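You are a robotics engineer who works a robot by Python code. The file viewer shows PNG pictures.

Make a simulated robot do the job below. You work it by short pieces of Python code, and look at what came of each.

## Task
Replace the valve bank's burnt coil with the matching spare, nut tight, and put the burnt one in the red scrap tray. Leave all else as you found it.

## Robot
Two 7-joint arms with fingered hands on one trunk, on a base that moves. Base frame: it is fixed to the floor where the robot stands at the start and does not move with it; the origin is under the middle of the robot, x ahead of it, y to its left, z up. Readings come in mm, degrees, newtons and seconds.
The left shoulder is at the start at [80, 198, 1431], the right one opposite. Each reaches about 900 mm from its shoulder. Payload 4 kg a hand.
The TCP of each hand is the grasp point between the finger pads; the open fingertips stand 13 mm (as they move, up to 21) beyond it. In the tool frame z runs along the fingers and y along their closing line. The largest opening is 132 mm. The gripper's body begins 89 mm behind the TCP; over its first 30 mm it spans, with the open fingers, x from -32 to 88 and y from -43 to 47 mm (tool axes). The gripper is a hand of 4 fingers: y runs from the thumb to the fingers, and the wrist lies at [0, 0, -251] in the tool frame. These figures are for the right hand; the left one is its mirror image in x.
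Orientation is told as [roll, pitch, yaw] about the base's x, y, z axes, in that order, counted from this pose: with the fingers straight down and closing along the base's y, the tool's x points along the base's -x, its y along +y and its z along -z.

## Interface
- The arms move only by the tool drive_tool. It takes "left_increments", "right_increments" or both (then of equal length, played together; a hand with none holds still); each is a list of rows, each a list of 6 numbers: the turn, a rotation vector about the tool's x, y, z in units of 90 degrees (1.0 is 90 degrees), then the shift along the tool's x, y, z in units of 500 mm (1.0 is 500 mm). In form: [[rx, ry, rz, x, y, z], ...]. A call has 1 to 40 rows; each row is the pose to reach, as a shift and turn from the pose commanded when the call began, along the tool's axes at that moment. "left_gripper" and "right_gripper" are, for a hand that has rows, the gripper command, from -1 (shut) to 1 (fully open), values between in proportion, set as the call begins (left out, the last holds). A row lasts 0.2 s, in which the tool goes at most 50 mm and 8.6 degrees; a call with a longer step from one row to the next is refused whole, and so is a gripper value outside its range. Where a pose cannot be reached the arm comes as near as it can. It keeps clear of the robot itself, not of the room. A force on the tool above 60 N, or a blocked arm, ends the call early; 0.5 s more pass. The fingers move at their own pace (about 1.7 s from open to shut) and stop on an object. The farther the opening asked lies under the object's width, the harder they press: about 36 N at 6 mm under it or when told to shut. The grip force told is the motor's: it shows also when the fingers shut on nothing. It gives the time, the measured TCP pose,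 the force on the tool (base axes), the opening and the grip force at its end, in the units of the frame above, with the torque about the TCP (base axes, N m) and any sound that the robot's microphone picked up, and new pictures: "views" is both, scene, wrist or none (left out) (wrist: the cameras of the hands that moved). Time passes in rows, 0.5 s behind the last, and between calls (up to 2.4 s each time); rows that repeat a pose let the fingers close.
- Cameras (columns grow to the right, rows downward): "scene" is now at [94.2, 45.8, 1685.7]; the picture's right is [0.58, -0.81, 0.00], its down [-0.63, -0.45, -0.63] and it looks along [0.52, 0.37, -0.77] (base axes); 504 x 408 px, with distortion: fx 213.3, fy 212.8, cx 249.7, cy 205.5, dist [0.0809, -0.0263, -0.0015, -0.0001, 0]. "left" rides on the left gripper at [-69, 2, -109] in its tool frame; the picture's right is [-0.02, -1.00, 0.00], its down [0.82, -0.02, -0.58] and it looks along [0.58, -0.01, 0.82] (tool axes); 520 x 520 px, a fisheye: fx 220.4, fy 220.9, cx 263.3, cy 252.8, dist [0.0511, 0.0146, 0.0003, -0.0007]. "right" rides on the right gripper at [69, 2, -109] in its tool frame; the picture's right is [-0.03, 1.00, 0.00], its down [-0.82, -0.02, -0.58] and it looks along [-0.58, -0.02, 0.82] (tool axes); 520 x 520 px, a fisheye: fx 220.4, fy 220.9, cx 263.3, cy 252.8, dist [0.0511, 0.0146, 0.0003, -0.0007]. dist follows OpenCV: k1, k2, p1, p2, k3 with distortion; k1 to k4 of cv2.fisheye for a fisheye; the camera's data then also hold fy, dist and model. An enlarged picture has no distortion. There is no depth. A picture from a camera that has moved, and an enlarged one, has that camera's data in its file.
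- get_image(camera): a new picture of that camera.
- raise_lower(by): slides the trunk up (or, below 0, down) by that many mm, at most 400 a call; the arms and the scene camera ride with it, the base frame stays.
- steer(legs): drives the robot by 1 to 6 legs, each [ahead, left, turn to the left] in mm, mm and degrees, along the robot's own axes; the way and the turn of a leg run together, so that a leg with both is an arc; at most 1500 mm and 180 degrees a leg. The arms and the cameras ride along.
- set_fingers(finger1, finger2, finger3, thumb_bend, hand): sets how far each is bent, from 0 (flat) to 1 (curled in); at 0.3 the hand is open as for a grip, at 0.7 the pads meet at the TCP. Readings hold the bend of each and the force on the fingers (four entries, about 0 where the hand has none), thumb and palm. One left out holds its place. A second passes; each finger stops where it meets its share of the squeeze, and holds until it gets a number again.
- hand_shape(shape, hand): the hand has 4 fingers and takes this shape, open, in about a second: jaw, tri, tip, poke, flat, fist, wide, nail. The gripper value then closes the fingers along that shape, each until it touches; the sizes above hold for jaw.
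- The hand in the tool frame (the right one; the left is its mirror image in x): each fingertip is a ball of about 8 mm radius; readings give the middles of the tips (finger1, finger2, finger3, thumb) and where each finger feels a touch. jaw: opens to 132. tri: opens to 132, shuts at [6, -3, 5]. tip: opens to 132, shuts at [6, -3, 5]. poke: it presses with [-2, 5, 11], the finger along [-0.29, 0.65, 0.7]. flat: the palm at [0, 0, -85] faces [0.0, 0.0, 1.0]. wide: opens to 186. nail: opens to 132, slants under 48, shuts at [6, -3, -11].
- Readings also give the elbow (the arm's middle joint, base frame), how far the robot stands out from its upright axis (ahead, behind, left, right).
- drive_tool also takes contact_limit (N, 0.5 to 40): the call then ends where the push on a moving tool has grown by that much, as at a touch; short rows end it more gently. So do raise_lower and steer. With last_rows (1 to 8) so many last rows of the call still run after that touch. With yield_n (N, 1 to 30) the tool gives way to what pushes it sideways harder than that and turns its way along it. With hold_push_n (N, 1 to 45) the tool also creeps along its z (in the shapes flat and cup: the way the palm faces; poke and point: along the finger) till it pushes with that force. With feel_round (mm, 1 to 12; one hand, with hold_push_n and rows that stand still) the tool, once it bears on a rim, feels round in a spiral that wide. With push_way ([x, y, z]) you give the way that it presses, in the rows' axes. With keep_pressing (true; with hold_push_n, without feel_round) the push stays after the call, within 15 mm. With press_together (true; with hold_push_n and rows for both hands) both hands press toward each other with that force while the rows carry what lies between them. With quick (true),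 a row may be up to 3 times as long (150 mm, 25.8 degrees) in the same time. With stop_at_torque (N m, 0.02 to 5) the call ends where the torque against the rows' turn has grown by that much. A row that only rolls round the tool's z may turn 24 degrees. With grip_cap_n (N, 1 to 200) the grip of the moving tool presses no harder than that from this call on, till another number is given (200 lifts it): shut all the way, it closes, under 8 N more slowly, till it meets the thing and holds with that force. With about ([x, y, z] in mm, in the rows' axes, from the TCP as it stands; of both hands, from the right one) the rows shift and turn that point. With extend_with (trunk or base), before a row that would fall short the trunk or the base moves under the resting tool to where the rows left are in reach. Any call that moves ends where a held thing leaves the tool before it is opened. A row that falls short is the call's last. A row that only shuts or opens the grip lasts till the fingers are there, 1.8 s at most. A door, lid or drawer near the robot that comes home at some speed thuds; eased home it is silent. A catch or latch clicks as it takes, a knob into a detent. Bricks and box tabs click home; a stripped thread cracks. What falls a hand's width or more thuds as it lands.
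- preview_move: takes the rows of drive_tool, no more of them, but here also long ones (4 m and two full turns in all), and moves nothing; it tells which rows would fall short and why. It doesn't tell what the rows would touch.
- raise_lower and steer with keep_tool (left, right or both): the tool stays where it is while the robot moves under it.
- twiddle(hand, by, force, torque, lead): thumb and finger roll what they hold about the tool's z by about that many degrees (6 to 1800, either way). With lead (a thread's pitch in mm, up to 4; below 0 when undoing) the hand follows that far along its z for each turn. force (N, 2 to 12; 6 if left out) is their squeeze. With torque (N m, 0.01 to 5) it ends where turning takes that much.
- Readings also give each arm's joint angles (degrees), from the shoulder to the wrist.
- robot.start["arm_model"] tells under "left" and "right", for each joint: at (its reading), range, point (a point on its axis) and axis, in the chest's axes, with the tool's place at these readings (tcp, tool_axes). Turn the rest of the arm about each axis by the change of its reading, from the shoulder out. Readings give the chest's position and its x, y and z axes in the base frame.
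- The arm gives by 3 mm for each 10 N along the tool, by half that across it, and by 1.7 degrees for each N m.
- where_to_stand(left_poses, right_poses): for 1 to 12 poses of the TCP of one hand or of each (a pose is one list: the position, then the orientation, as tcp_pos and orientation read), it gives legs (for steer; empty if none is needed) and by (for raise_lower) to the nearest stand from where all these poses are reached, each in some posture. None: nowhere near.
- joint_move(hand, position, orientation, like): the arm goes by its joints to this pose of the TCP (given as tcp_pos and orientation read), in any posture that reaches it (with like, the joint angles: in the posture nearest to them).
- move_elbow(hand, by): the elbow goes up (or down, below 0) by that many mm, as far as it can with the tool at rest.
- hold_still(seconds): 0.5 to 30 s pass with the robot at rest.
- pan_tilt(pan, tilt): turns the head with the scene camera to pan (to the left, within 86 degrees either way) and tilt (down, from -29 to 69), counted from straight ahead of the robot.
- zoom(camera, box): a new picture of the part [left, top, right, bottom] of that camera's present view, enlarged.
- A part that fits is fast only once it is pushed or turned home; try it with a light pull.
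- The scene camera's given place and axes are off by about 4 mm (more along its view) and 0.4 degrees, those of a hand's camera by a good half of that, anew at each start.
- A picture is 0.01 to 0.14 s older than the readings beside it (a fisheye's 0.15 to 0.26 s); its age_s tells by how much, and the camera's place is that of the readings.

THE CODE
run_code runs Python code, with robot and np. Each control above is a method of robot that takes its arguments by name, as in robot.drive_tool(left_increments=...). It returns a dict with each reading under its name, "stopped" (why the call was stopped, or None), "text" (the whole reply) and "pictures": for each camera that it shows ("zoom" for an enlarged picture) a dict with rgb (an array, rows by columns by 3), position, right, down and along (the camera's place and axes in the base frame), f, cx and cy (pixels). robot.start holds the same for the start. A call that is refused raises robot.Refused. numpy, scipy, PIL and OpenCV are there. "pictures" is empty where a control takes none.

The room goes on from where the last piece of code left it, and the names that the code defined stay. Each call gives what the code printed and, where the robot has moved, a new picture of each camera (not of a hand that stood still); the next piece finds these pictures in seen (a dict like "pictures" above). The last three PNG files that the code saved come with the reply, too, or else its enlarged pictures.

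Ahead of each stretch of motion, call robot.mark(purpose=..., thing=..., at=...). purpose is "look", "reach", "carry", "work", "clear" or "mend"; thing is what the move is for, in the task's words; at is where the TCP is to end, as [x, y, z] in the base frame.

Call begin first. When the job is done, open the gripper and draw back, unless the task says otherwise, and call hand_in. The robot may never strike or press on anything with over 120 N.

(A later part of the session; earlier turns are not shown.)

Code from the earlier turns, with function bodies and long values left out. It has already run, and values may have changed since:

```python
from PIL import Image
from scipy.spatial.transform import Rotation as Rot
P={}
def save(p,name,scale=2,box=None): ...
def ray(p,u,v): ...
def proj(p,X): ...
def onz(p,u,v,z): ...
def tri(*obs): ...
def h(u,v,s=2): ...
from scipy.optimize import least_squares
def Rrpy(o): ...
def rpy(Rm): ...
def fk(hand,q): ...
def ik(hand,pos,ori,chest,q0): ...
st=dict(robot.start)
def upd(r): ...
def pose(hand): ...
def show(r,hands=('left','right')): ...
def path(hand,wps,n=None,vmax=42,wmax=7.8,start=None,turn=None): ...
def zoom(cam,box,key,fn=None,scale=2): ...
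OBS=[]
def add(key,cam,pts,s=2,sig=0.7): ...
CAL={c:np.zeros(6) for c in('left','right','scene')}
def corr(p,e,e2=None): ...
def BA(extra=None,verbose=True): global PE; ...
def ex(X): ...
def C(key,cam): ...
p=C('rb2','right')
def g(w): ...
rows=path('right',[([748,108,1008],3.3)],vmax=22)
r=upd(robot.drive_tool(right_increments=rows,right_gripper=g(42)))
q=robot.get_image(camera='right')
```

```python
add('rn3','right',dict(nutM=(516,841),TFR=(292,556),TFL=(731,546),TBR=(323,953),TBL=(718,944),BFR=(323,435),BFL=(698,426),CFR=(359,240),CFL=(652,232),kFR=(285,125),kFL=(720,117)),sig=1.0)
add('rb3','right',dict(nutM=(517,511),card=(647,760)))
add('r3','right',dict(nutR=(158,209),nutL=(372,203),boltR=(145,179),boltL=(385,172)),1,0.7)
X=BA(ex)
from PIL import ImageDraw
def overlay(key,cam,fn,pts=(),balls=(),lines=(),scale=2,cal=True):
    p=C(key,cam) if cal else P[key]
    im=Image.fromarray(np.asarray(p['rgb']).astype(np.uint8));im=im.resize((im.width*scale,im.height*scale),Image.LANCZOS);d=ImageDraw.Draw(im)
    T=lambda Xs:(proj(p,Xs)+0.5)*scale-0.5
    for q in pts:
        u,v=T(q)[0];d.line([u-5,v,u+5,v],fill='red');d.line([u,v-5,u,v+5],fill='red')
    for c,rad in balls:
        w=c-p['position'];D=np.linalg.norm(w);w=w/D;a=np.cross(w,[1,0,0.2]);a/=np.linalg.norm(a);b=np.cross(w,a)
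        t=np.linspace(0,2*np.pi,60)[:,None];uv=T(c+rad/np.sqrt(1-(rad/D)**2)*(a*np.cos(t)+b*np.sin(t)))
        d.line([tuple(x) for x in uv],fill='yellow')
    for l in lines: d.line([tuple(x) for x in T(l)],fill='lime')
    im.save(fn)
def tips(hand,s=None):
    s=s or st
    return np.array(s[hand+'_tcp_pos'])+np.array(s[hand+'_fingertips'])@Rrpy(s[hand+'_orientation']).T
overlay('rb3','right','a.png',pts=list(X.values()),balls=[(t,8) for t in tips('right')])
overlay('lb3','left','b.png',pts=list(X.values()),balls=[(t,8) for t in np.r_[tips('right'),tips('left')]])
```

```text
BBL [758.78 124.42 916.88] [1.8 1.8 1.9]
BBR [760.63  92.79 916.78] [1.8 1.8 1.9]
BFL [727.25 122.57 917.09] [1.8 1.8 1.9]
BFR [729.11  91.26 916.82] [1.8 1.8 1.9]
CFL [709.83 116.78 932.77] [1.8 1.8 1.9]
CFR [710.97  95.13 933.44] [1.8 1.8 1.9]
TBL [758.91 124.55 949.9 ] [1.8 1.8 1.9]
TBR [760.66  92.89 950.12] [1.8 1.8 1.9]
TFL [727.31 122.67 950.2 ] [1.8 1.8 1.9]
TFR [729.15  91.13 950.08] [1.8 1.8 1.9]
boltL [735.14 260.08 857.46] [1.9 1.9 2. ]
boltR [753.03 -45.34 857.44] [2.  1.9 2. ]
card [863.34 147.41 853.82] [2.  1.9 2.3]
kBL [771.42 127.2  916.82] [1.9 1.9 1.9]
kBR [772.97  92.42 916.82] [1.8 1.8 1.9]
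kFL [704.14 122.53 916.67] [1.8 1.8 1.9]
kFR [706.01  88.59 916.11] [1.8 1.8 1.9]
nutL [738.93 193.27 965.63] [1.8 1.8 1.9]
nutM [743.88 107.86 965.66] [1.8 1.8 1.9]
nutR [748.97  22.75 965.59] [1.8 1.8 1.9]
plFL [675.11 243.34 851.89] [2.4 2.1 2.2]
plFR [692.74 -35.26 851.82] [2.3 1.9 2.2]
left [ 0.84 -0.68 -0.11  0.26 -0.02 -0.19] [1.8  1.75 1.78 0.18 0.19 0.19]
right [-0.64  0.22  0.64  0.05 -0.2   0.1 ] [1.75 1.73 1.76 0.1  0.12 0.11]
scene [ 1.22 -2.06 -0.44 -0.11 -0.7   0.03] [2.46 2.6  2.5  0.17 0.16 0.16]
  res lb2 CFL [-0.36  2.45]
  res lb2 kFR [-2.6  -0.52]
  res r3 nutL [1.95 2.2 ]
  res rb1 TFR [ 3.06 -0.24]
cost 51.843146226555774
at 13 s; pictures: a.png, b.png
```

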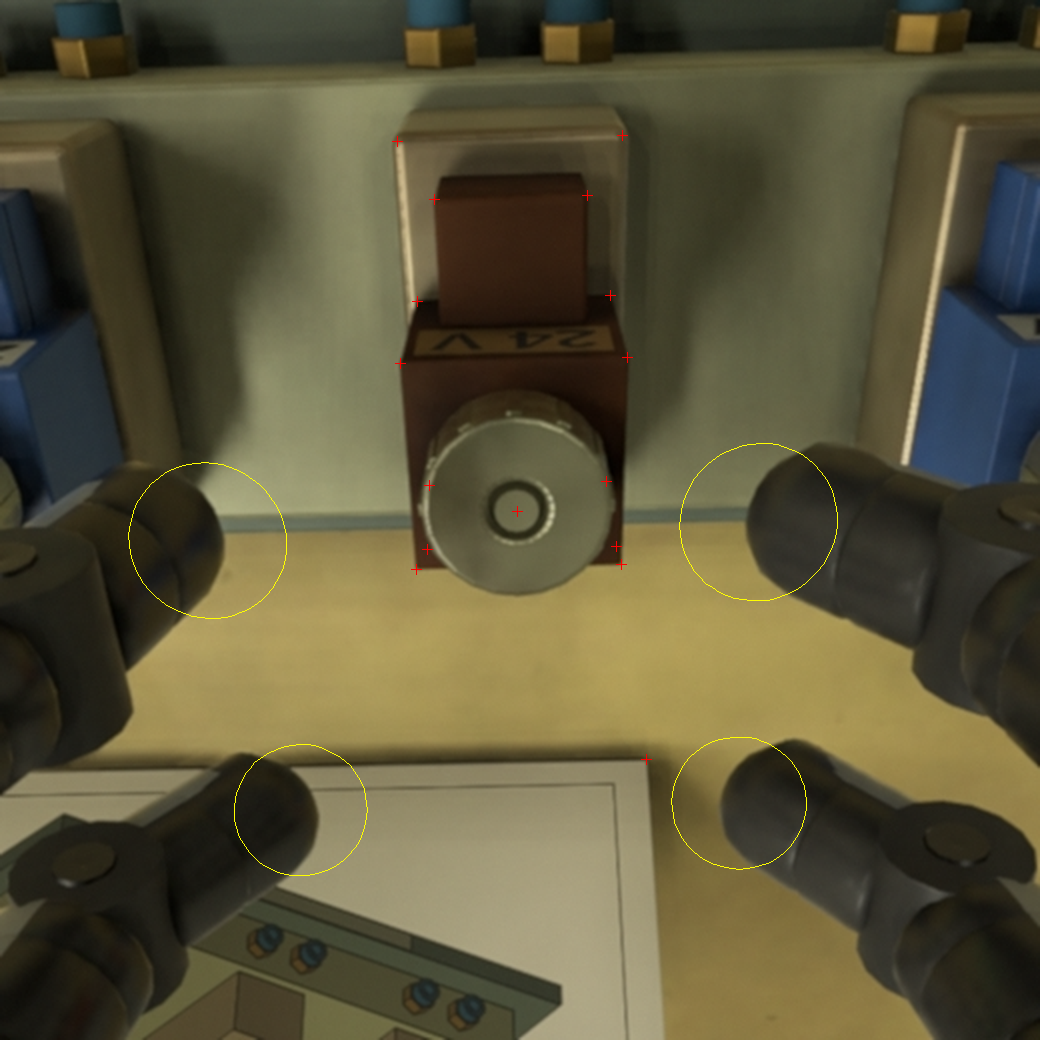

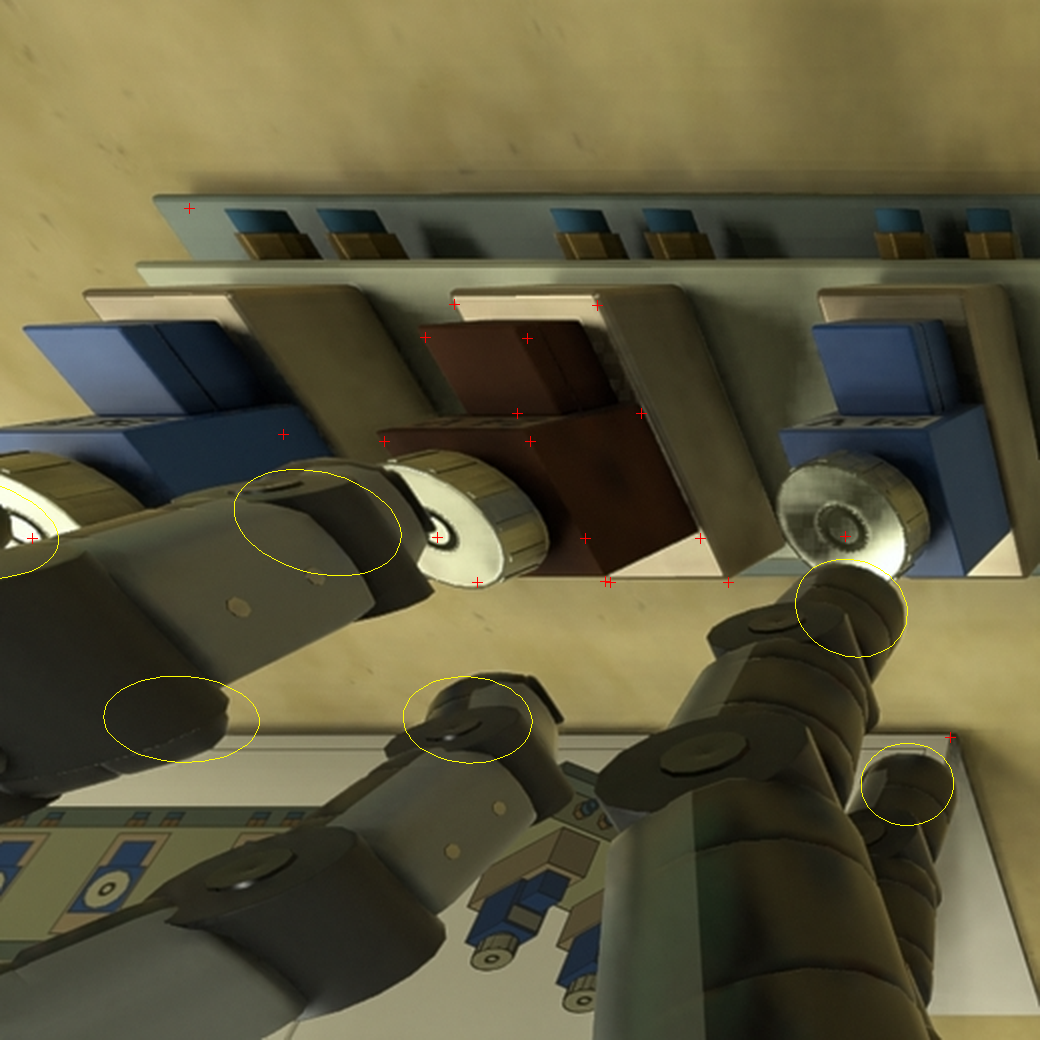

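```python
def totool(hand,Xs,s=None):
    s=s or st
    return (np.array(Xs)-np.array(s[hand+'_tcp_pos']))@Rrpy(s[hand+'_orientation'])
def on_tool_plane(key,hand,u,v,axis,val):
    s=P[key]['st'];o,d=ray(C(key,hand),u,v);o=totool(hand,o,s);d=d@Rrpy(s[hand+'_orientation'])
    return o+d*(val-o[axis])/d[axis]
for n,(u,v),x in [('f1tip',(824,520),18),('f1 joint',(1027,512),28),('thumb tip',(148,540),18),('thumb joint',(10,556),28),('f2tip',(787,803),-18),('f2joint',(958,843),-8),('f3tip',(253,818),-18),('f3joint',(82,862),-8)]:
    print(n,on_tool_plane('rb3','right',*h(u,v),0,x))
print('left open')
for n,(u,v),x in [('tip',(850,613),-18),('joint',(777,622),-28),('joint2',(703,752),-28),('tip far',(908,797),18)]:
    print(n,on_tool_plane('lb3','left',*h(u,v),0,x))
print('nut in right tool',totool('right',X['nutM']))
```

```text
f1tip [18.   32.3   5.72]
f1 joint [ 28.    43.24 -16.16]
thumb tip [ 18.   -38.24   5.23]
thumb joint [ 28.   -41.3  -19.52]
f2tip [-18.    32.06   4.5 ]
f2joint [ -8.    44.46 -15.75]
f3tip [-18.   -32.59   3.83]
f3joint [ -8.   -45.13 -15.86]
left open
tip [-18.    74.04   4.9 ]
joint [-28.    67.55 -20.96]
joint2 [-28.    57.39 -51.07]
tip far [18.   72.72  1.47]
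nut in right tool [ 4.3   0.11 42.03]
at 13 s; pictures: none, as the robot has not moved
```

```python
r=upd(robot.hold_still(seconds=0.5));show(r,['right']);print(r['right_bend'])
zoom('right',[180,130,350,300],'rb4')
overlay('rb4','right','a.png',pts=list(X.values()),balls=[(t,8) for t in tips('right')])
```

```text
t 13.3 stopped: None
  right [748.2, 107.9, 1007.8] [0.0, -0.3, 3.4] F [-0.3, 0.5, -0.1] M [0.0, -0.01, 0.04] w 40.9 g 0.0
    tips [[18.2, 28.4, 4.8], [-17.8, 28.0, 5.0], [-17.2, -29.3, 5.4], [17.7, -28.9, 4.6]] ff [0.1, 0.0, 0.0, 0.1, 0.0, 0.0] q [-49.6, -16.5, 65.5, 61.4, 124.0, 142.4, 80.2]
  | left_mean force: [-0.22, 0.34, -0.09]
  | right_mean force: [0.04, -0.08, 0.08]
[0.57, 0.57, 0.57, 0.58]
at 13 s; pictures: scene, a.png
```

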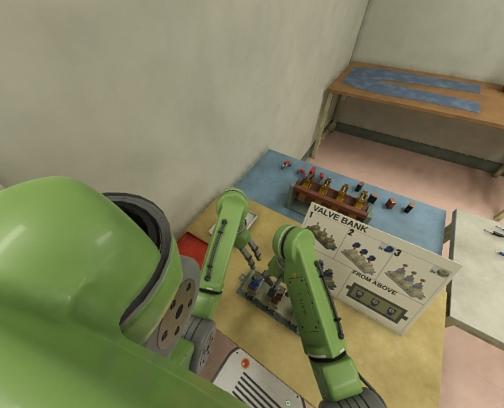

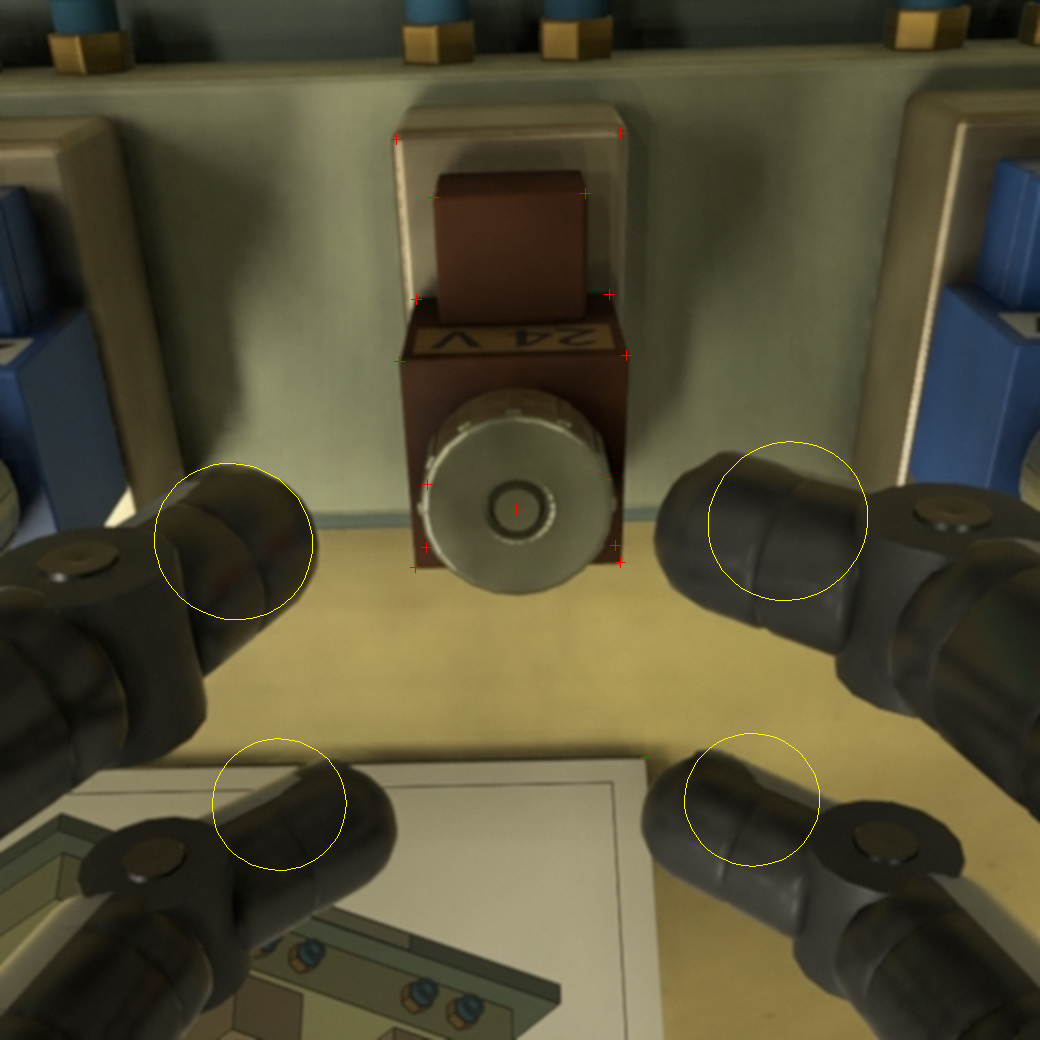

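```python
NUT=X['nutM'].copy();YAW=3.3
def tcp_for(pt,ori,off): 
    o=[0,0,ori] if np.isscalar(ori) else ori
    return np.array(pt,float)-Rrpy(o)@np.array(off,float)
tgt=tcp_for([NUT[0],NUT[1],960],YAW,[18,-0.2,5]);print(tgt)
robot.mark(purpose='reach',thing="nut of the burnt coil",at=tgt.tolist())
rows=path('right',[(tgt+[-2,0,18],YAW),(tgt,YAW)],vmax=10)
rows+= [rows[-1]]*2
r=upd(robot.drive_tool(right_increments=rows,left_increments=[[0]*6]*len(rows),left_gripper=g(54)));show(r)
zoom('right',[180,130,350,300],'rb5')
overlay('rb5','right','a.png',pts=list(X.values()),balls=[(t,8) for t in tips('right')])
zoom('left',[30,130,190,290],'lb5','b.png');
```

```text
[761.84 109.1  965.  ]
t 15.3 stopped: None
  left [754.0, 287.8, 1010.1] [-0.4, 0.0, -178.3] F [-0.5, -0.7, -0.6] M [0.01, 0.03, -0.04] w 49.8 g 0.1
    tips [[-17.9, 31.0, 4.8], [18.4, 31.9, 5.5], [18.2, -30.9, 4.9], [-17.3, -34.3, 4.6]] ff [0.0, 0.0, 0.0, 0.0, 0.1, 0.1] q [18.6, -38.9, 61.7, 93.6, 67.9, -157.4, -38.6]
  right [761.5, 109.1, 964.7] [-0.2, 0.3, 3.5] F [0.6, -0.2, 0.0] M [0.0, 0.0, -0.01] w 41.0 g 0.0
    tips [[18.2, 28.4, 4.8], [-17.8, 28.0, 5.0], [-17.2, -29.3, 5.4], [17.7, -28.9, 4.6]] ff [0.0, 0.0, 0.1, 0.1, 0.0, 0.0] q [-48.2, -11.3, 55.4, 61.1, 130.5, 133.7, 85.1]
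  | left_mean force: [0.1, 0.33, 0.13]
  | right_mean force: [0.07, -0.12, -0.28]
  | left joints allow a turn about the tool's z of: [140.0, -10.0]
  | right joints allow a turn about the tool's z of: [100.0, -270.0]
at 15 s; pictures: scene, right, left, a.png, b.png
```

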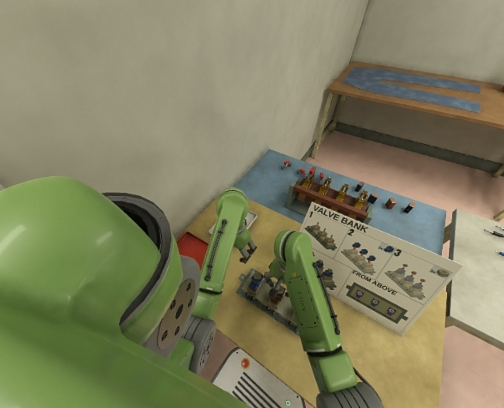

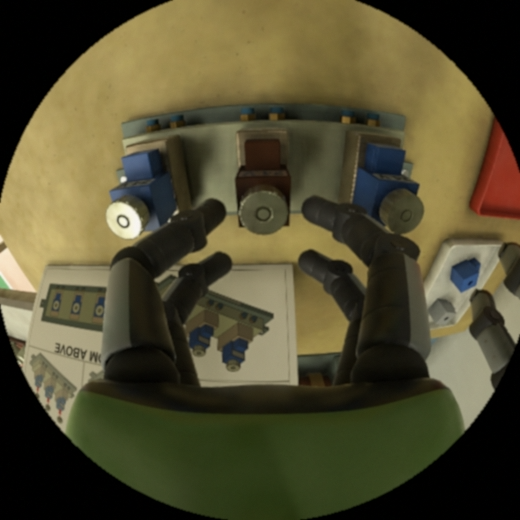

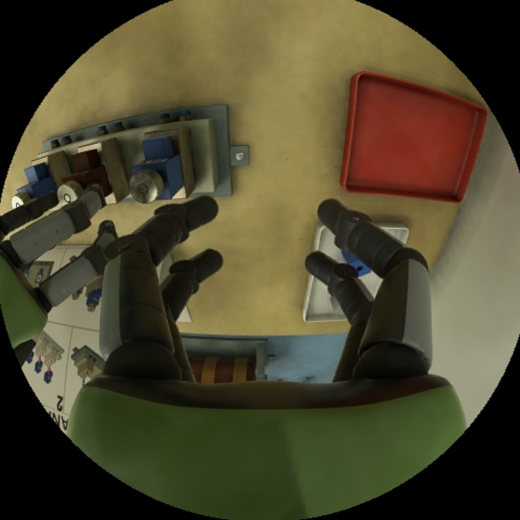

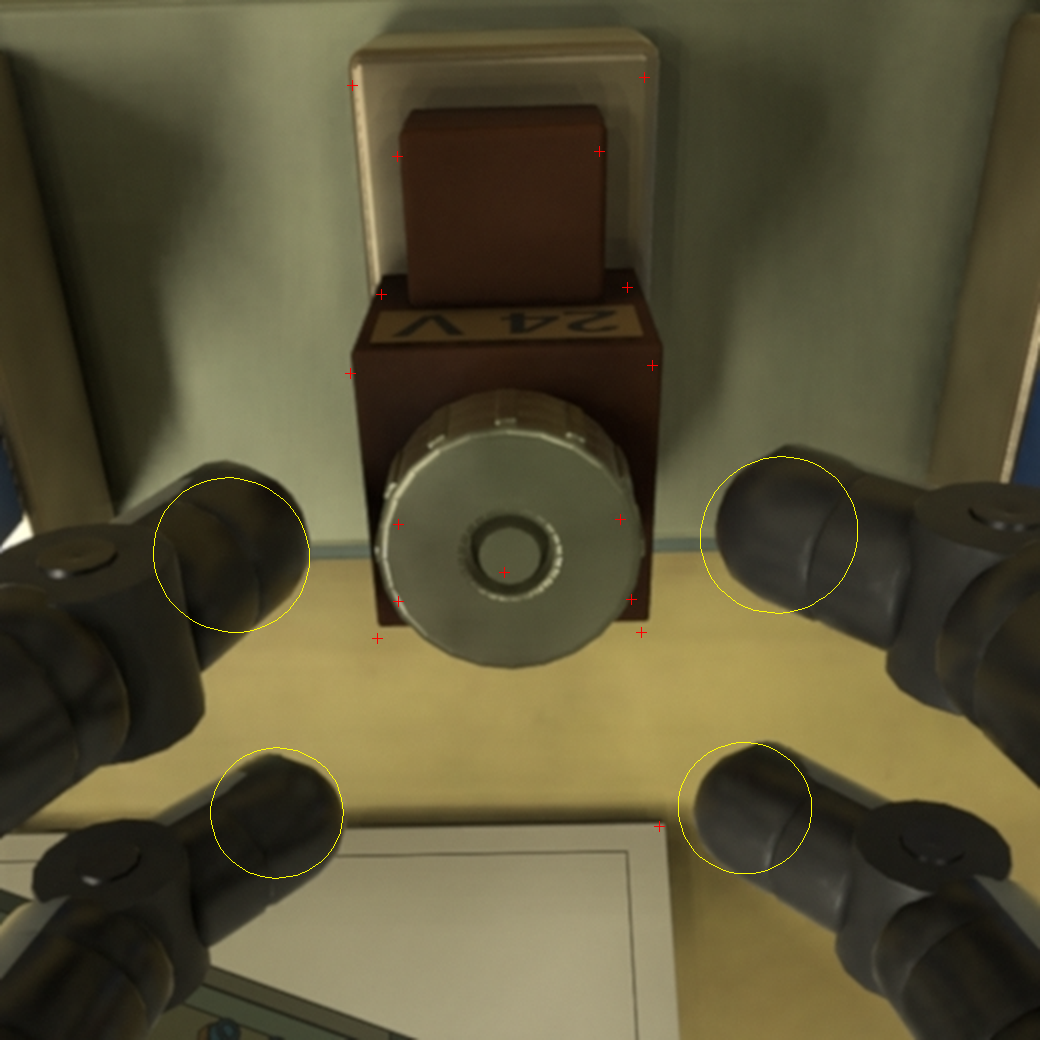

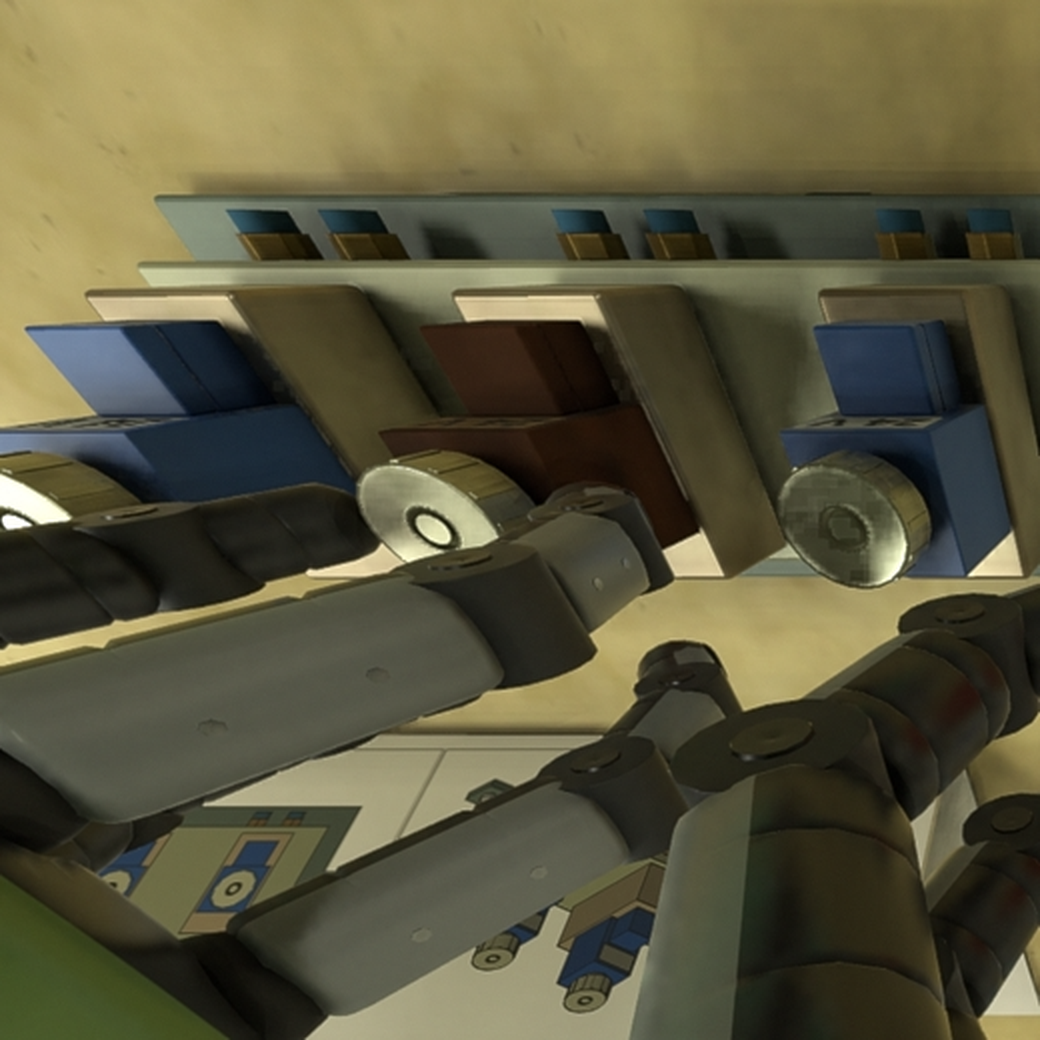

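```python
for k in ['rb2','rb3','rb4','rb5']:
    p=P[k];s=p['st'];Rm=Rrpy(s['right_orientation'])
    print(k,totool('right',p['position'],s),np.round(np.array(p['along'])@Rm,4),np.round(np.array(p['right'])@Rm,4),p['f'],p['cx'],p['cy'],p['age_s'])
def pnp(key,hand,obs,Xd):
    # pose of the picture's camera from known points
    p=P[key]
    def f(e): return (proj(corr(p,e),[Xd[n] for n in obs])-np.array([h(*v) for v in obs.values()])).ravel()
    s=least_squares(f,np.zeros(6));return s.x,np.abs(s.fun).max()
o5=dict(nutM=(510,555),TFR=(352,354),TFL=(662,346),TBR=(380,626),TBL=(649,620),BFR=(385,274),BFL=(633,268),CFR=(401,133),CFL=(605,127),kFR=(355,64),kFL=(650,56),card=(664,824))
print(pnp('rb5','right',o5,X),CAL['right'])
```

```text
rb2 [  68.51    1.33 -109.11] [-0.58 -0.02  0.82] [-0.03  1.    0.  ] 679.4 62.6 478.6 0.246
rb3 [  69.49    2.34 -108.92] [-0.58 -0.02  0.81] [-0.03  1.    0.  ] 587.5 254.1 381.0 0.245
rb4 [  69.23    2.14 -109.06] [-0.58 -0.02  0.82] [-0.03  1.    0.  ] 587.5 254.1 381.0 0.256
rb5 [  71.32    2.64 -109.44] [-0.58 -0.01  0.81] [-0.03  1.   -0.  ] 587.5 254.1 381.0 0.249
(array([-1.17,  1.8 ,  3.13,  0.19, -0.23,  0.15]), np.float64(1.514522848908399)) [-0.64  0.22  0.64  0.05 -0.2   0.1 ]
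at 15 s; pictures: none, as the robot has not moved
```

```python
for k in ['right']:
    p=seen[k];print('seen',p['position'],totool('right',p['position']))
for i in range(3):
    p=zoom('right',[180,130,350,300],'rb6');print(p['position'],totool('right',p['position']),np.round(p['along'],4))
overlay('rb6','right','a.png',pts=list(X.values()),balls=[(t,8) for t in tips('right')])
print(P['rb5']['position'],np.round(P['rb5']['along'],4))
```

```text
seen [ 690.7  107.8 1074.5] [  71.32    2.64 -109.44]
[ 690.7  107.8 1074.5] [  71.32    2.64 -109.44] [ 0.58  0.02 -0.82]
[ 690.7  107.8 1074.5] [  71.32    2.64 -109.44] [ 0.58  0.02 -0.82]
[ 690.7  107.8 1074.5] [  71.32    2.64 -109.44] [ 0.58  0.02 -0.82]
[ 690.7  107.8 1074.5] [ 0.58  0.02 -0.82]
at 15 s; pictures: a.png
```

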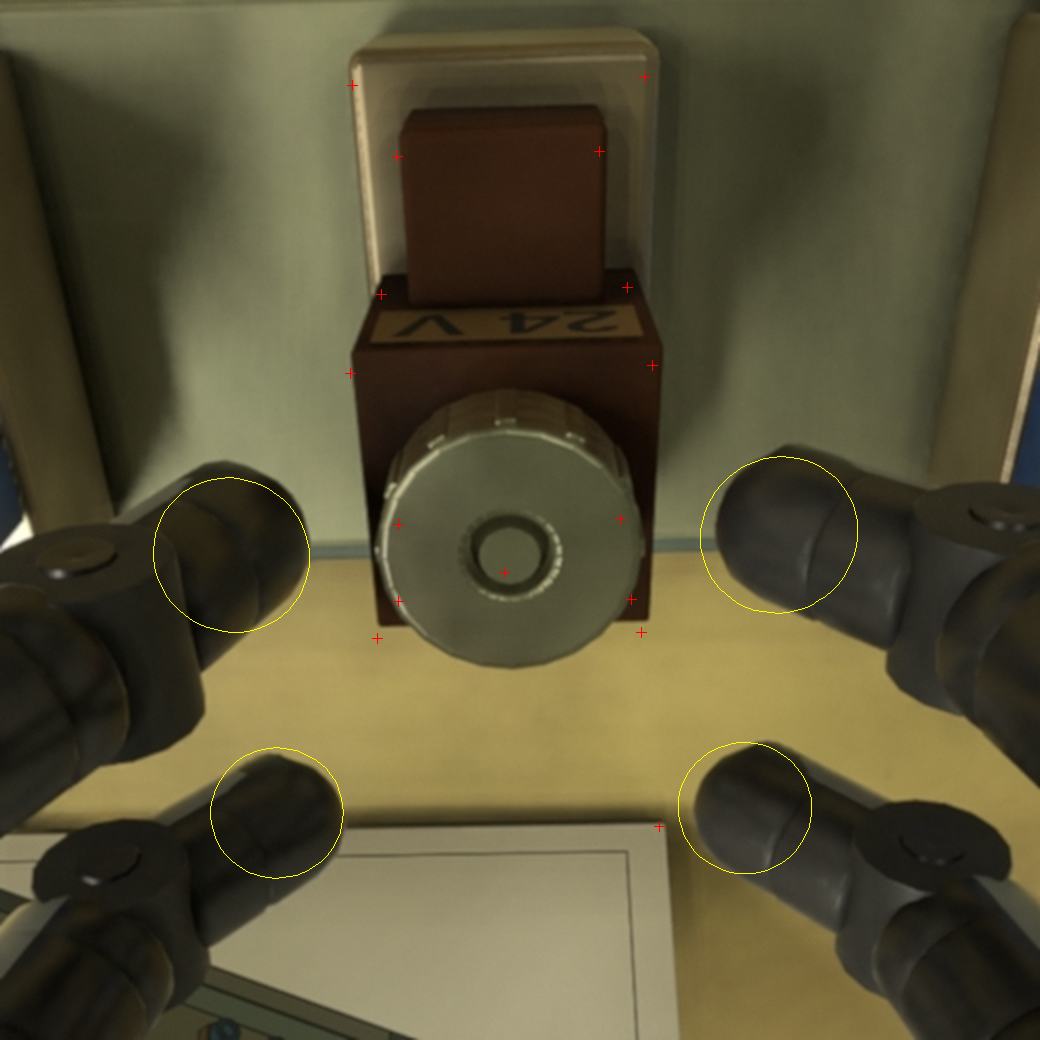

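```python
robot.mark(purpose='work',thing="nut of the burnt coil",at=[762,109,967])
r=upd(robot.twiddle(hand='right',by=-360,force=10,lead=-1.5));show(r,['right'])
zoom('right',[180,130,350,300],'rb7','a.png')
zoom('left',[30,130,190,290],'lb7','b.png');
```

```text
t 38.0 stopped: the grip shut on nothing
  right [749.1, 112.6, 965.0] [0.4, -1.2, 128.6] F [-1.1, 0.9, 0.6] M [0.0, 0.05, 0.0] w 1.4 g 21.6
    tips [[18.2, 4.0, 5.3], [-17.2, 9.9, 2.3], [-18.3, 2.8, 0.5], [17.9, -5.6, 3.5]] ff [0.0, 0.0, 0.1, 0.0, 0.0, 0.0] q [-49.0, -17.4, 68.0, 50.8, 136.4, 126.7, -34.5]
  | left_mean force: [0.04, -0.03, 0.19]
  | right_mean force: [-3.51, 4.43, -0.68]
  | fingers rolled: -153.0
  | strokes: 3
  | stopped: the grip shut on nothing
at 38 s; pictures: scene, right, left, a.png, b.png
```

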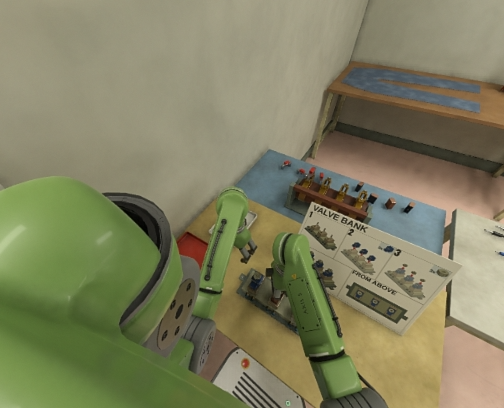

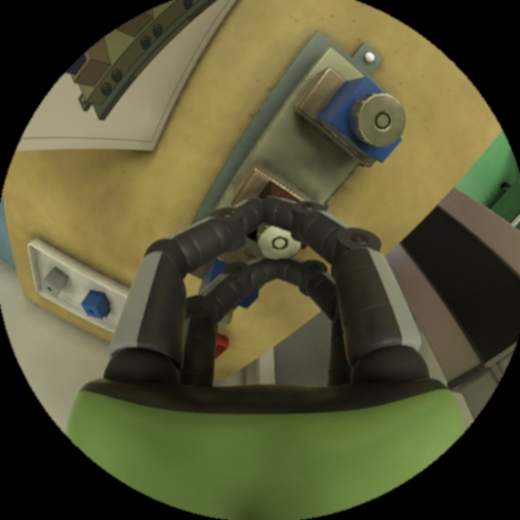

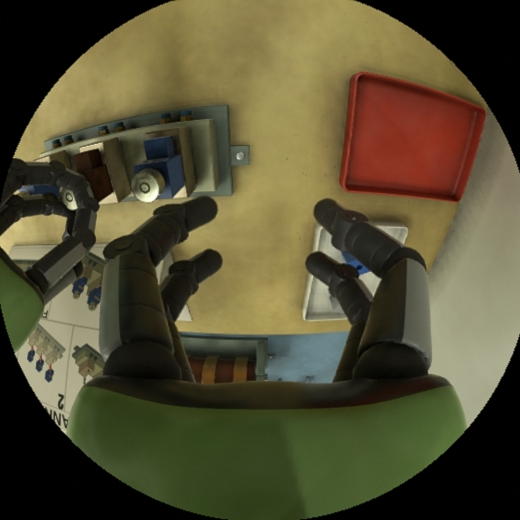

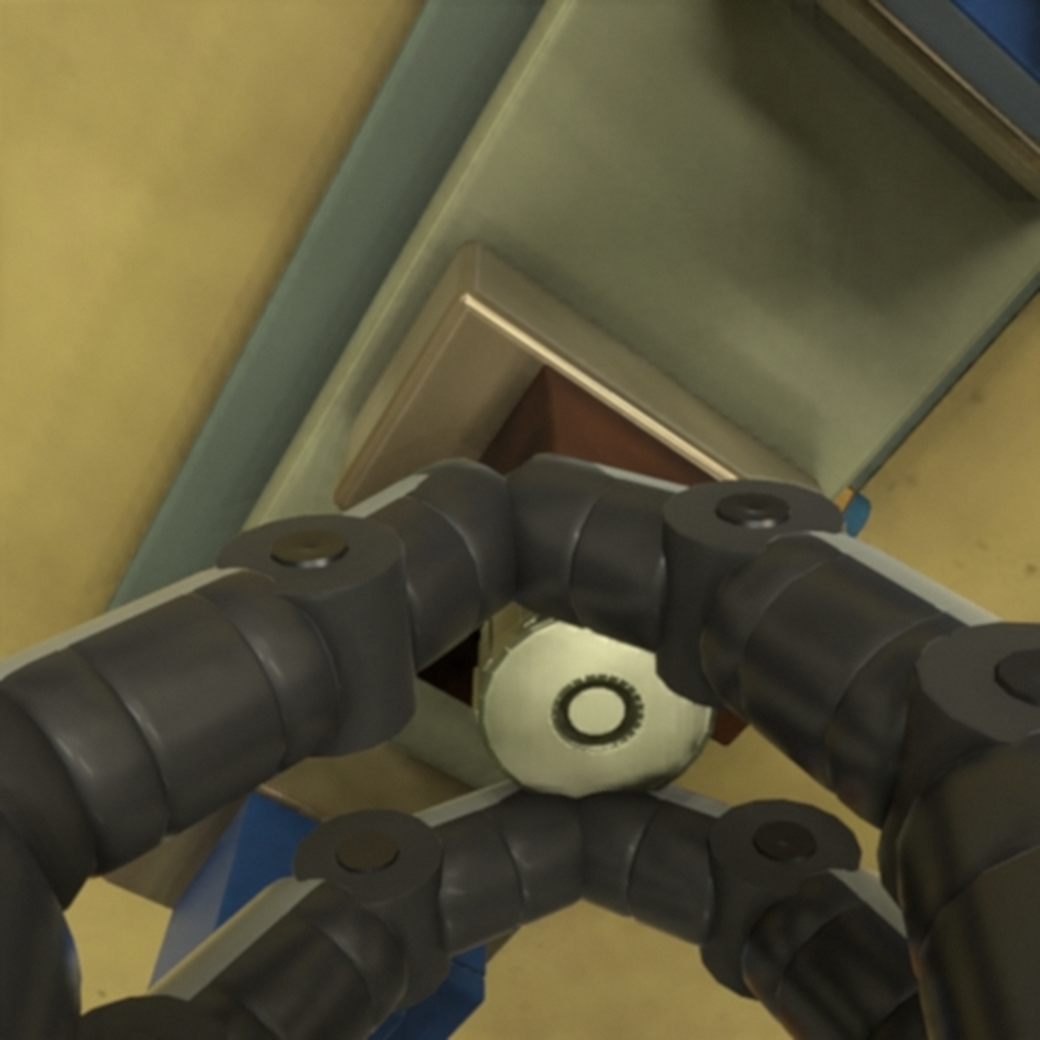

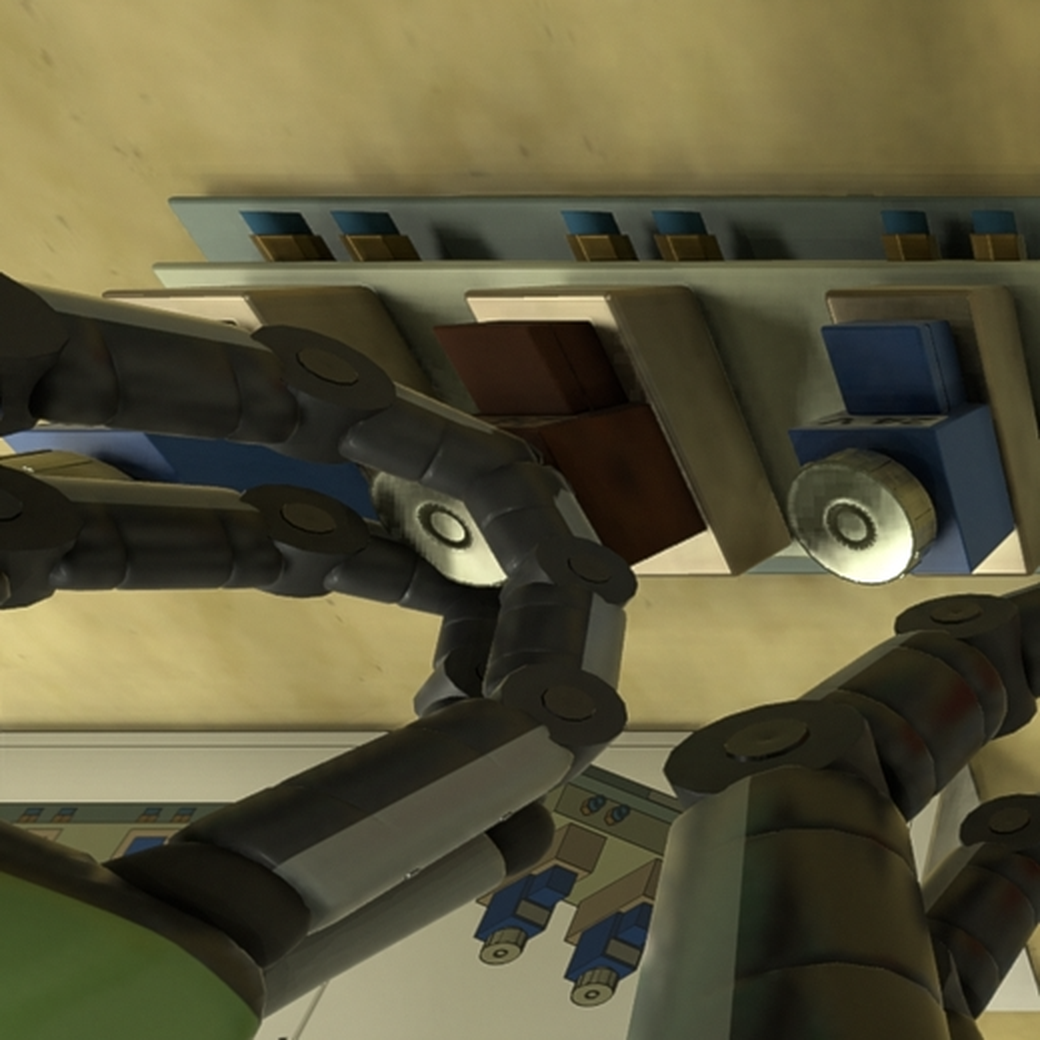

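```python
tgt=tcp_for([NUT[0],NUT[1],960],128.6,[18,0,5]);print(tgt)
robot.mark(purpose='mend',thing="nut of the burnt coil",at=tgt.tolist())
rows=[[0.]*6]*4+path('right',[(tgt,128.6)],vmax=6)
rows+=[rows[-1]]*2
r=upd(robot.drive_tool(right_increments=rows,right_gripper=g(42)));show(r,['right'])
zoom('right',[180,130,350,300],'rb8','a.png')
overlay('rb8','right','a.png',pts=list(X.values()),balls=[(t,8) for t in tips('right')])
zoom('left',[40,165,100,225],'lb8','b.png');
```

```text
[732.65 121.93 965.  ]
t 41.0 stopped: None
  right [730.0, 121.8, 964.9] [0.1, 0.4, 128.6] F [-0.5, -0.8, 0.4] M [0.01, -0.01, 0.02] w 43.2 g 0.0
    tips [[18.6, 29.2, 5.1], [-18.0, 28.5, 6.2], [-17.4, -28.8, 5.8], [18.0, -29.2, 5.7]] ff [0.0, 0.0, 0.0, 0.0, 0.1, 0.0] q [-52.7, -18.2, 68.1, 51.8, 134.4, 127.1, -31.4]
  | left_mean force: [0.21, 0.11, 0.26]
  | right_mean force: [-0.35, -0.08, -0.17]
  | right joints allow a turn about the tool's z of: [220.0, -150.0]
at 41 s; pictures: scene, right, a.png, b.png
```

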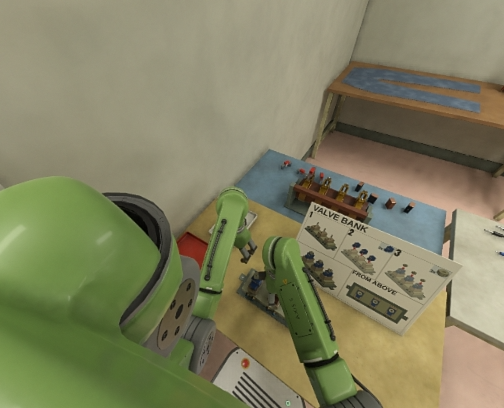

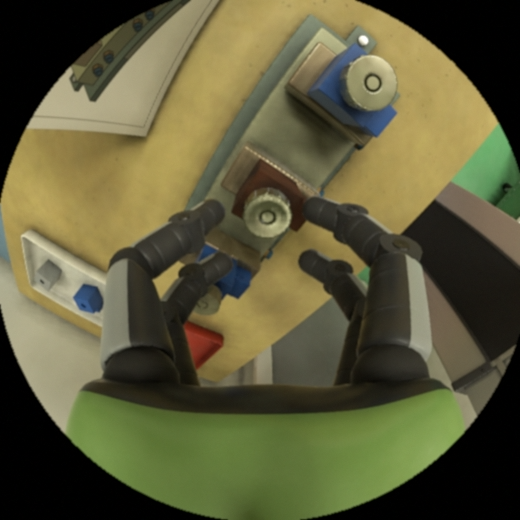

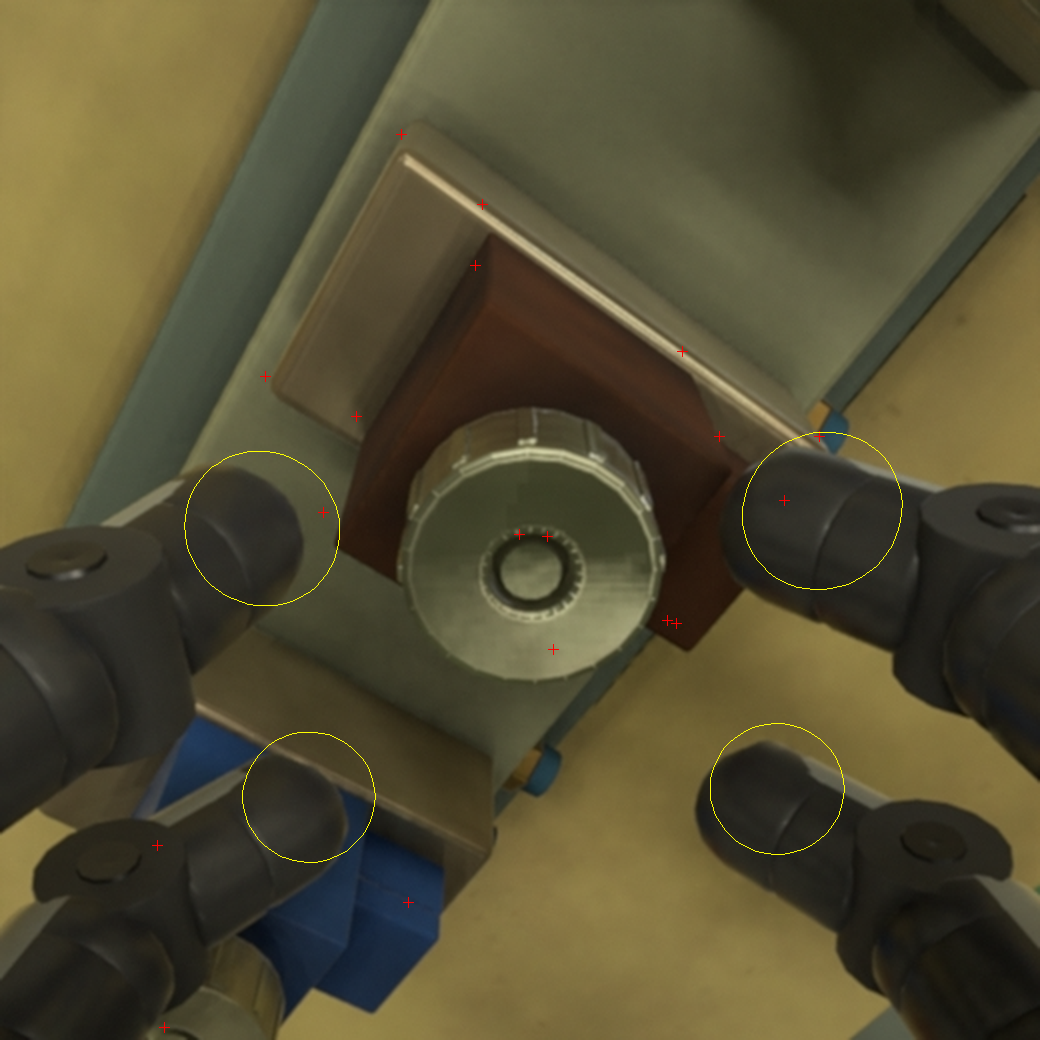

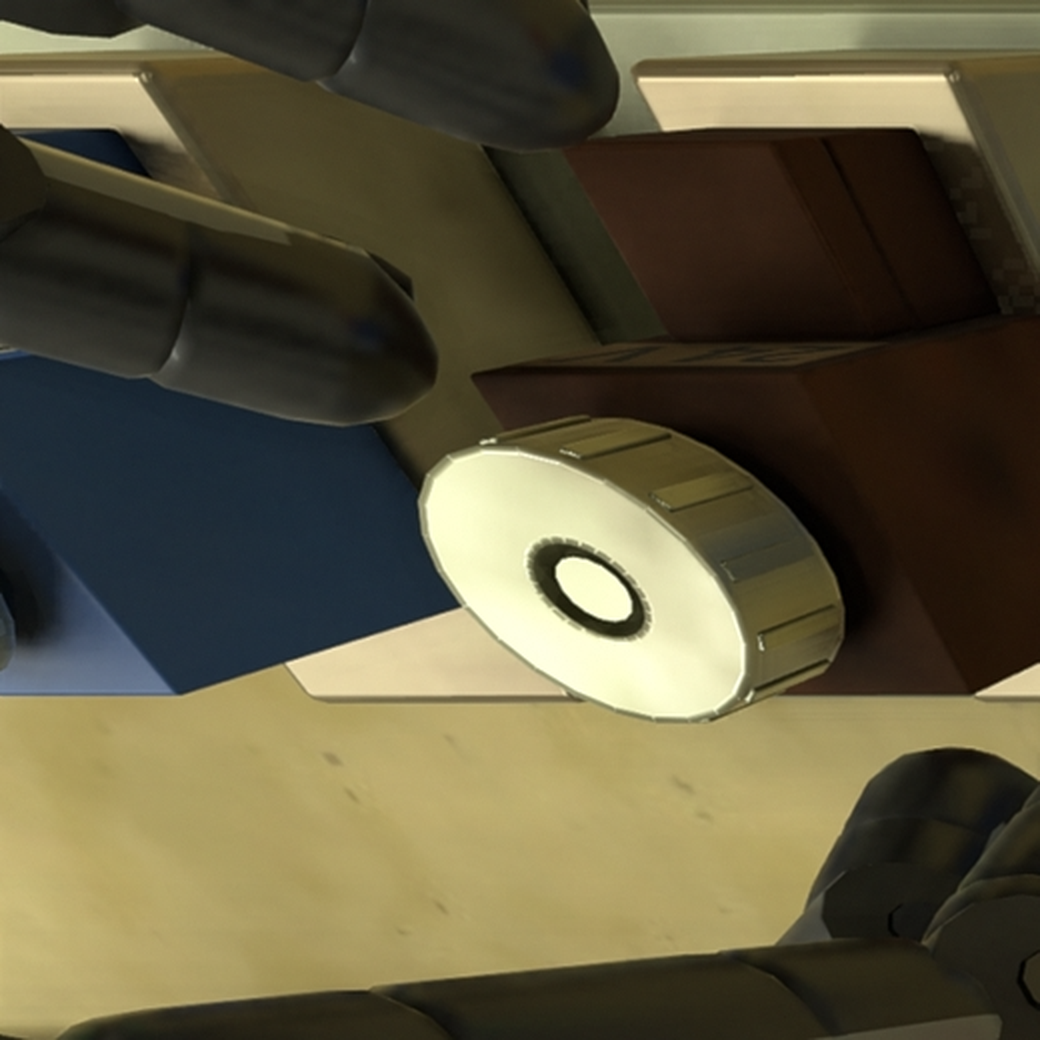

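```python
def camtool(hand):
    A=[]
    for k,p in P.items():
        if k[0]==hand[0] and 'st' in p:
            Rm=Rrpy(p['st'][hand+'_orientation']);A.append(Rm.T@np.array([p['right'],p['down'],p['along']]).T)
    A=Rot.from_matrix(np.array(A)).mean().as_matrix()
    return dict(position=np.array([69. if hand=='right' else -69.,2,-109]),right=A[:,0],down=A[:,1],along=A[:,2])
CT={hd:camtool(hd) for hd in('left','right')};print({k:{a:np.round(b,4).tolist() for a,b in v.items()} for k,v in CT.items()})
def TC(key,hand):
    q=dict(P[key]);q.update(CT[hand]);return corr(q,CAL[hand])
def toolpose(key,hand,obs,Xd,pos0,ori0,s=2,tilt_sd=0.3):
    # true tool pose (in the model's frame) from known points, camera fixed in the tool
    p=TC(key,hand);Rm0=Rrpy(ori0);pts=np.array([Xd[n] for n in obs]);uv=np.array([h(*v,s) for v in obs.values()])
    def f(e):
        Rm=Rot.from_rotvec(np.radians(e[3:])).as_matrix()@Rm0
        return np.r_[(proj(p,(pts-pos0-e[:3])@Rm)-uv).ravel(),e[3:5]/tilt_sd]
    sol=least_squares(f,np.zeros(6),loss='soft_l1');e=sol.x
    Rm=Rot.from_rotvec(np.radians(e[3:])).as_matrix()@Rm0
    return np.array(pos0)+e[:3],Rm,np.abs(sol.fun).max()
o8=dict(nutM=(531,571),TBL=(337,548),TBR=(491,303),TFR=(730,472),kBR=(404,159),kBL=(273,388),BBR=(492,233),CFL=(688,651))
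for key,ob,o in [('rb5',o5,[0,0,3.3]),('rb8',o8,[0,0,128.6])]:
    pp,Rm,res=toolpose(key,'right',ob,X,P[key]['st']['right_tcp_pos'],o);print(key,pp,rpy(Rm),res,'nut in tool',(NUT-pp)@Rm)
p=TC('rb8','right');print('tips px',(proj(p,[[18,29,5],[-18,29,5],[-18,-29,5],[18,-29,5]])+.5)*2-.5)
```

```text
{'left': {'position': [-69.0, 2.0, -109.0], 'right': [-0.0259, -0.9997, 0.0036], 'down': [0.8152, -0.0232, -0.5787], 'along': [0.5786, -0.012, 0.8155]}, 'right': {'position': [69.0, 2.0, -109.0], 'right': [-0.0262, 0.9997, 0.0008], 'down': [-0.8156, -0.021, -0.5782], 'along': [-0.578, -0.0158, 0.8159]}}
rb5 [761.78 109.18 963.99] [-0.09  0.29  3.42] 1.53528280141893 nut in tool [17.96 -0.25 -1.58]
rb8 [735.16 121.64 963.49] [  0.12  -0.09 128.69] 6.710601577117075 nut in tool [16.2   1.82 -2.19]
tips px [[793.77 519.87]
 [760.94 798.24]
 [283.39 808.8 ]
 [234.88 534.76]]
at 41 s; pictures: none, as the robot has not moved
```

```python
for k in ['rb2','rb3','rb4','rb5','rb7','rb8','lb2','lb3','lb5','lb7','lb8']:
    hd='right' if k[0]=='r' else 'left'
    p=P[k];s=p['st'];Rm=Rrpy(s[hd+'_orientation'])
    A=Rm.T@np.array([p['right'],p['down'],p['along']]).T;A0=np.array([CT[hd]['right'],CT[hd]['down'],CT[hd]['along']]).T
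    dR=np.degrees(Rot.from_matrix(A@A0.T).as_rotvec())
    pf,Rf,_=fk(hd,s[hd+'_joint angles']);ch=np.array(s['chest axes']).T
    print(k,s['time_s'],'tcp',s[hd+'_tcp_pos'],s[hd+'_orientation'],'camdiff(base)',Rm@(totool(hd,p['position'],s)-CT[hd]['position']),'rot',dR,'fk',ch@pf+s['chest position'],s['chest position'],s['robot x, y, heading'])
```

```text
rb2 10.9 tcp [714.7, 8.0, 1061.4] [0.3, -0.1, 3.8] camdiff(base) [ 0.53 -0.64  0.11] rot [ 0.07  0.11 -0.06] fk [ 713.88    6.32 1061.38] [406.6, 0.1, 1429.4] [404.2, -0.5, -0.2]
rb3 12.8 tcp [748.1, 108.0, 1007.7] [0.0, -0.1, 3.4] camdiff(base) [-0.51  0.31 -0.08] rot [ 0.06 -0.09  0.03] fk [ 746.58  106.72 1008.76] [405.6, 0.7, 1431.3] [404.2, -0.5, -0.2]
rb4 13.3 tcp [748.2, 107.9, 1007.8] [0.0, -0.3, 3.4] camdiff(base) [-0.23  0.13  0.06] rot [-0.02  0.07  0.03] fk [ 746.47  106.65 1008.58] [405.7, 0.7, 1431.3] [404.2, -0.5, -0.2]
rb5 15.3 tcp [761.5, 109.1, 964.7] [-0.2, 0.3, 3.5] camdiff(base) [-2.35  0.5   0.45] rot [-0.07 -0.1   0.02] fk [759.78 107.95 964.97] [405.8, 0.7, 1431.3] [404.2, -0.5, -0.2]
rb7 38.0 tcp [749.1, 112.6, 965.0] [0.4, -1.2, 128.6] camdiff(base) [-0.49  1.47 -0.24] rot [-0.01  0.09 -0.02] fk [748.6  112.45 966.1 ] [405.6, 0.3, 1431.3] [404.3, -0.6, -0.2]
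rb8 41.0 tcp [730.0, 121.8, 964.9] [0.1, 0.4, 128.6] camdiff(base) [2.34 1.76 1.22] rot [-0.03  0.11 -0.06] fk [732.11 122.22 966.44] [405.7, 0.7, 1431.3] [404.2, -0.5, -0.2]
lb2 10.9 tcp [754.2, 287.6, 1010.6] [-0.5, 0.0, -178.3] camdiff(base) [1.48 0.2  1.02] rot [-0.07 -0.01 -0.01] fk [ 753.6   286.58 1010.81] [406.6, 0.1, 1429.4] [404.2, -0.5, -0.2]
lb3 12.8 tcp [753.9, 287.8, 1010.2] [-0.4, 0.0, -178.3] camdiff(base) [-0.01  0.71  1.92] rot [ 0.06 -0.    0.  ] fk [ 752.61  287.08 1011.02] [405.6, 0.7, 1431.3] [404.2, -0.5, -0.2]
lb5 15.3 tcp [754.0, 287.8, 1010.1] [-0.4, 0.0, -178.3] camdiff(base) [-0.01  0.71  1.92] rot [ 0.06 -0.01  0.  ] fk [ 753.28  287.24 1011.67] [405.8, 0.7, 1431.3] [404.2, -0.5, -0.2]
lb7 38.0 tcp [754.0, 288.1, 1014.5] [-0.4, 0.0, -178.3] camdiff(base) [ 0.59  0.81 -0.78] rot [-0.02  0.01  0.  ] fk [ 753.04  286.67 1014.08] [405.6, 0.3, 1431.3] [404.3, -0.6, -0.2]
lb8 41.0 tcp [754.0, 288.4, 1014.4] [-0.4, 0.0, -178.3] camdiff(base) [ 0.59  0.91 -0.78] rot [-0.03  0.01 -0.  ] fk [ 753.55  287.18 1014.67] [405.7, 0.7, 1431.3] [404.2, -0.5, -0.2]
at 41 s; pictures: none, as the robot has not moved
```

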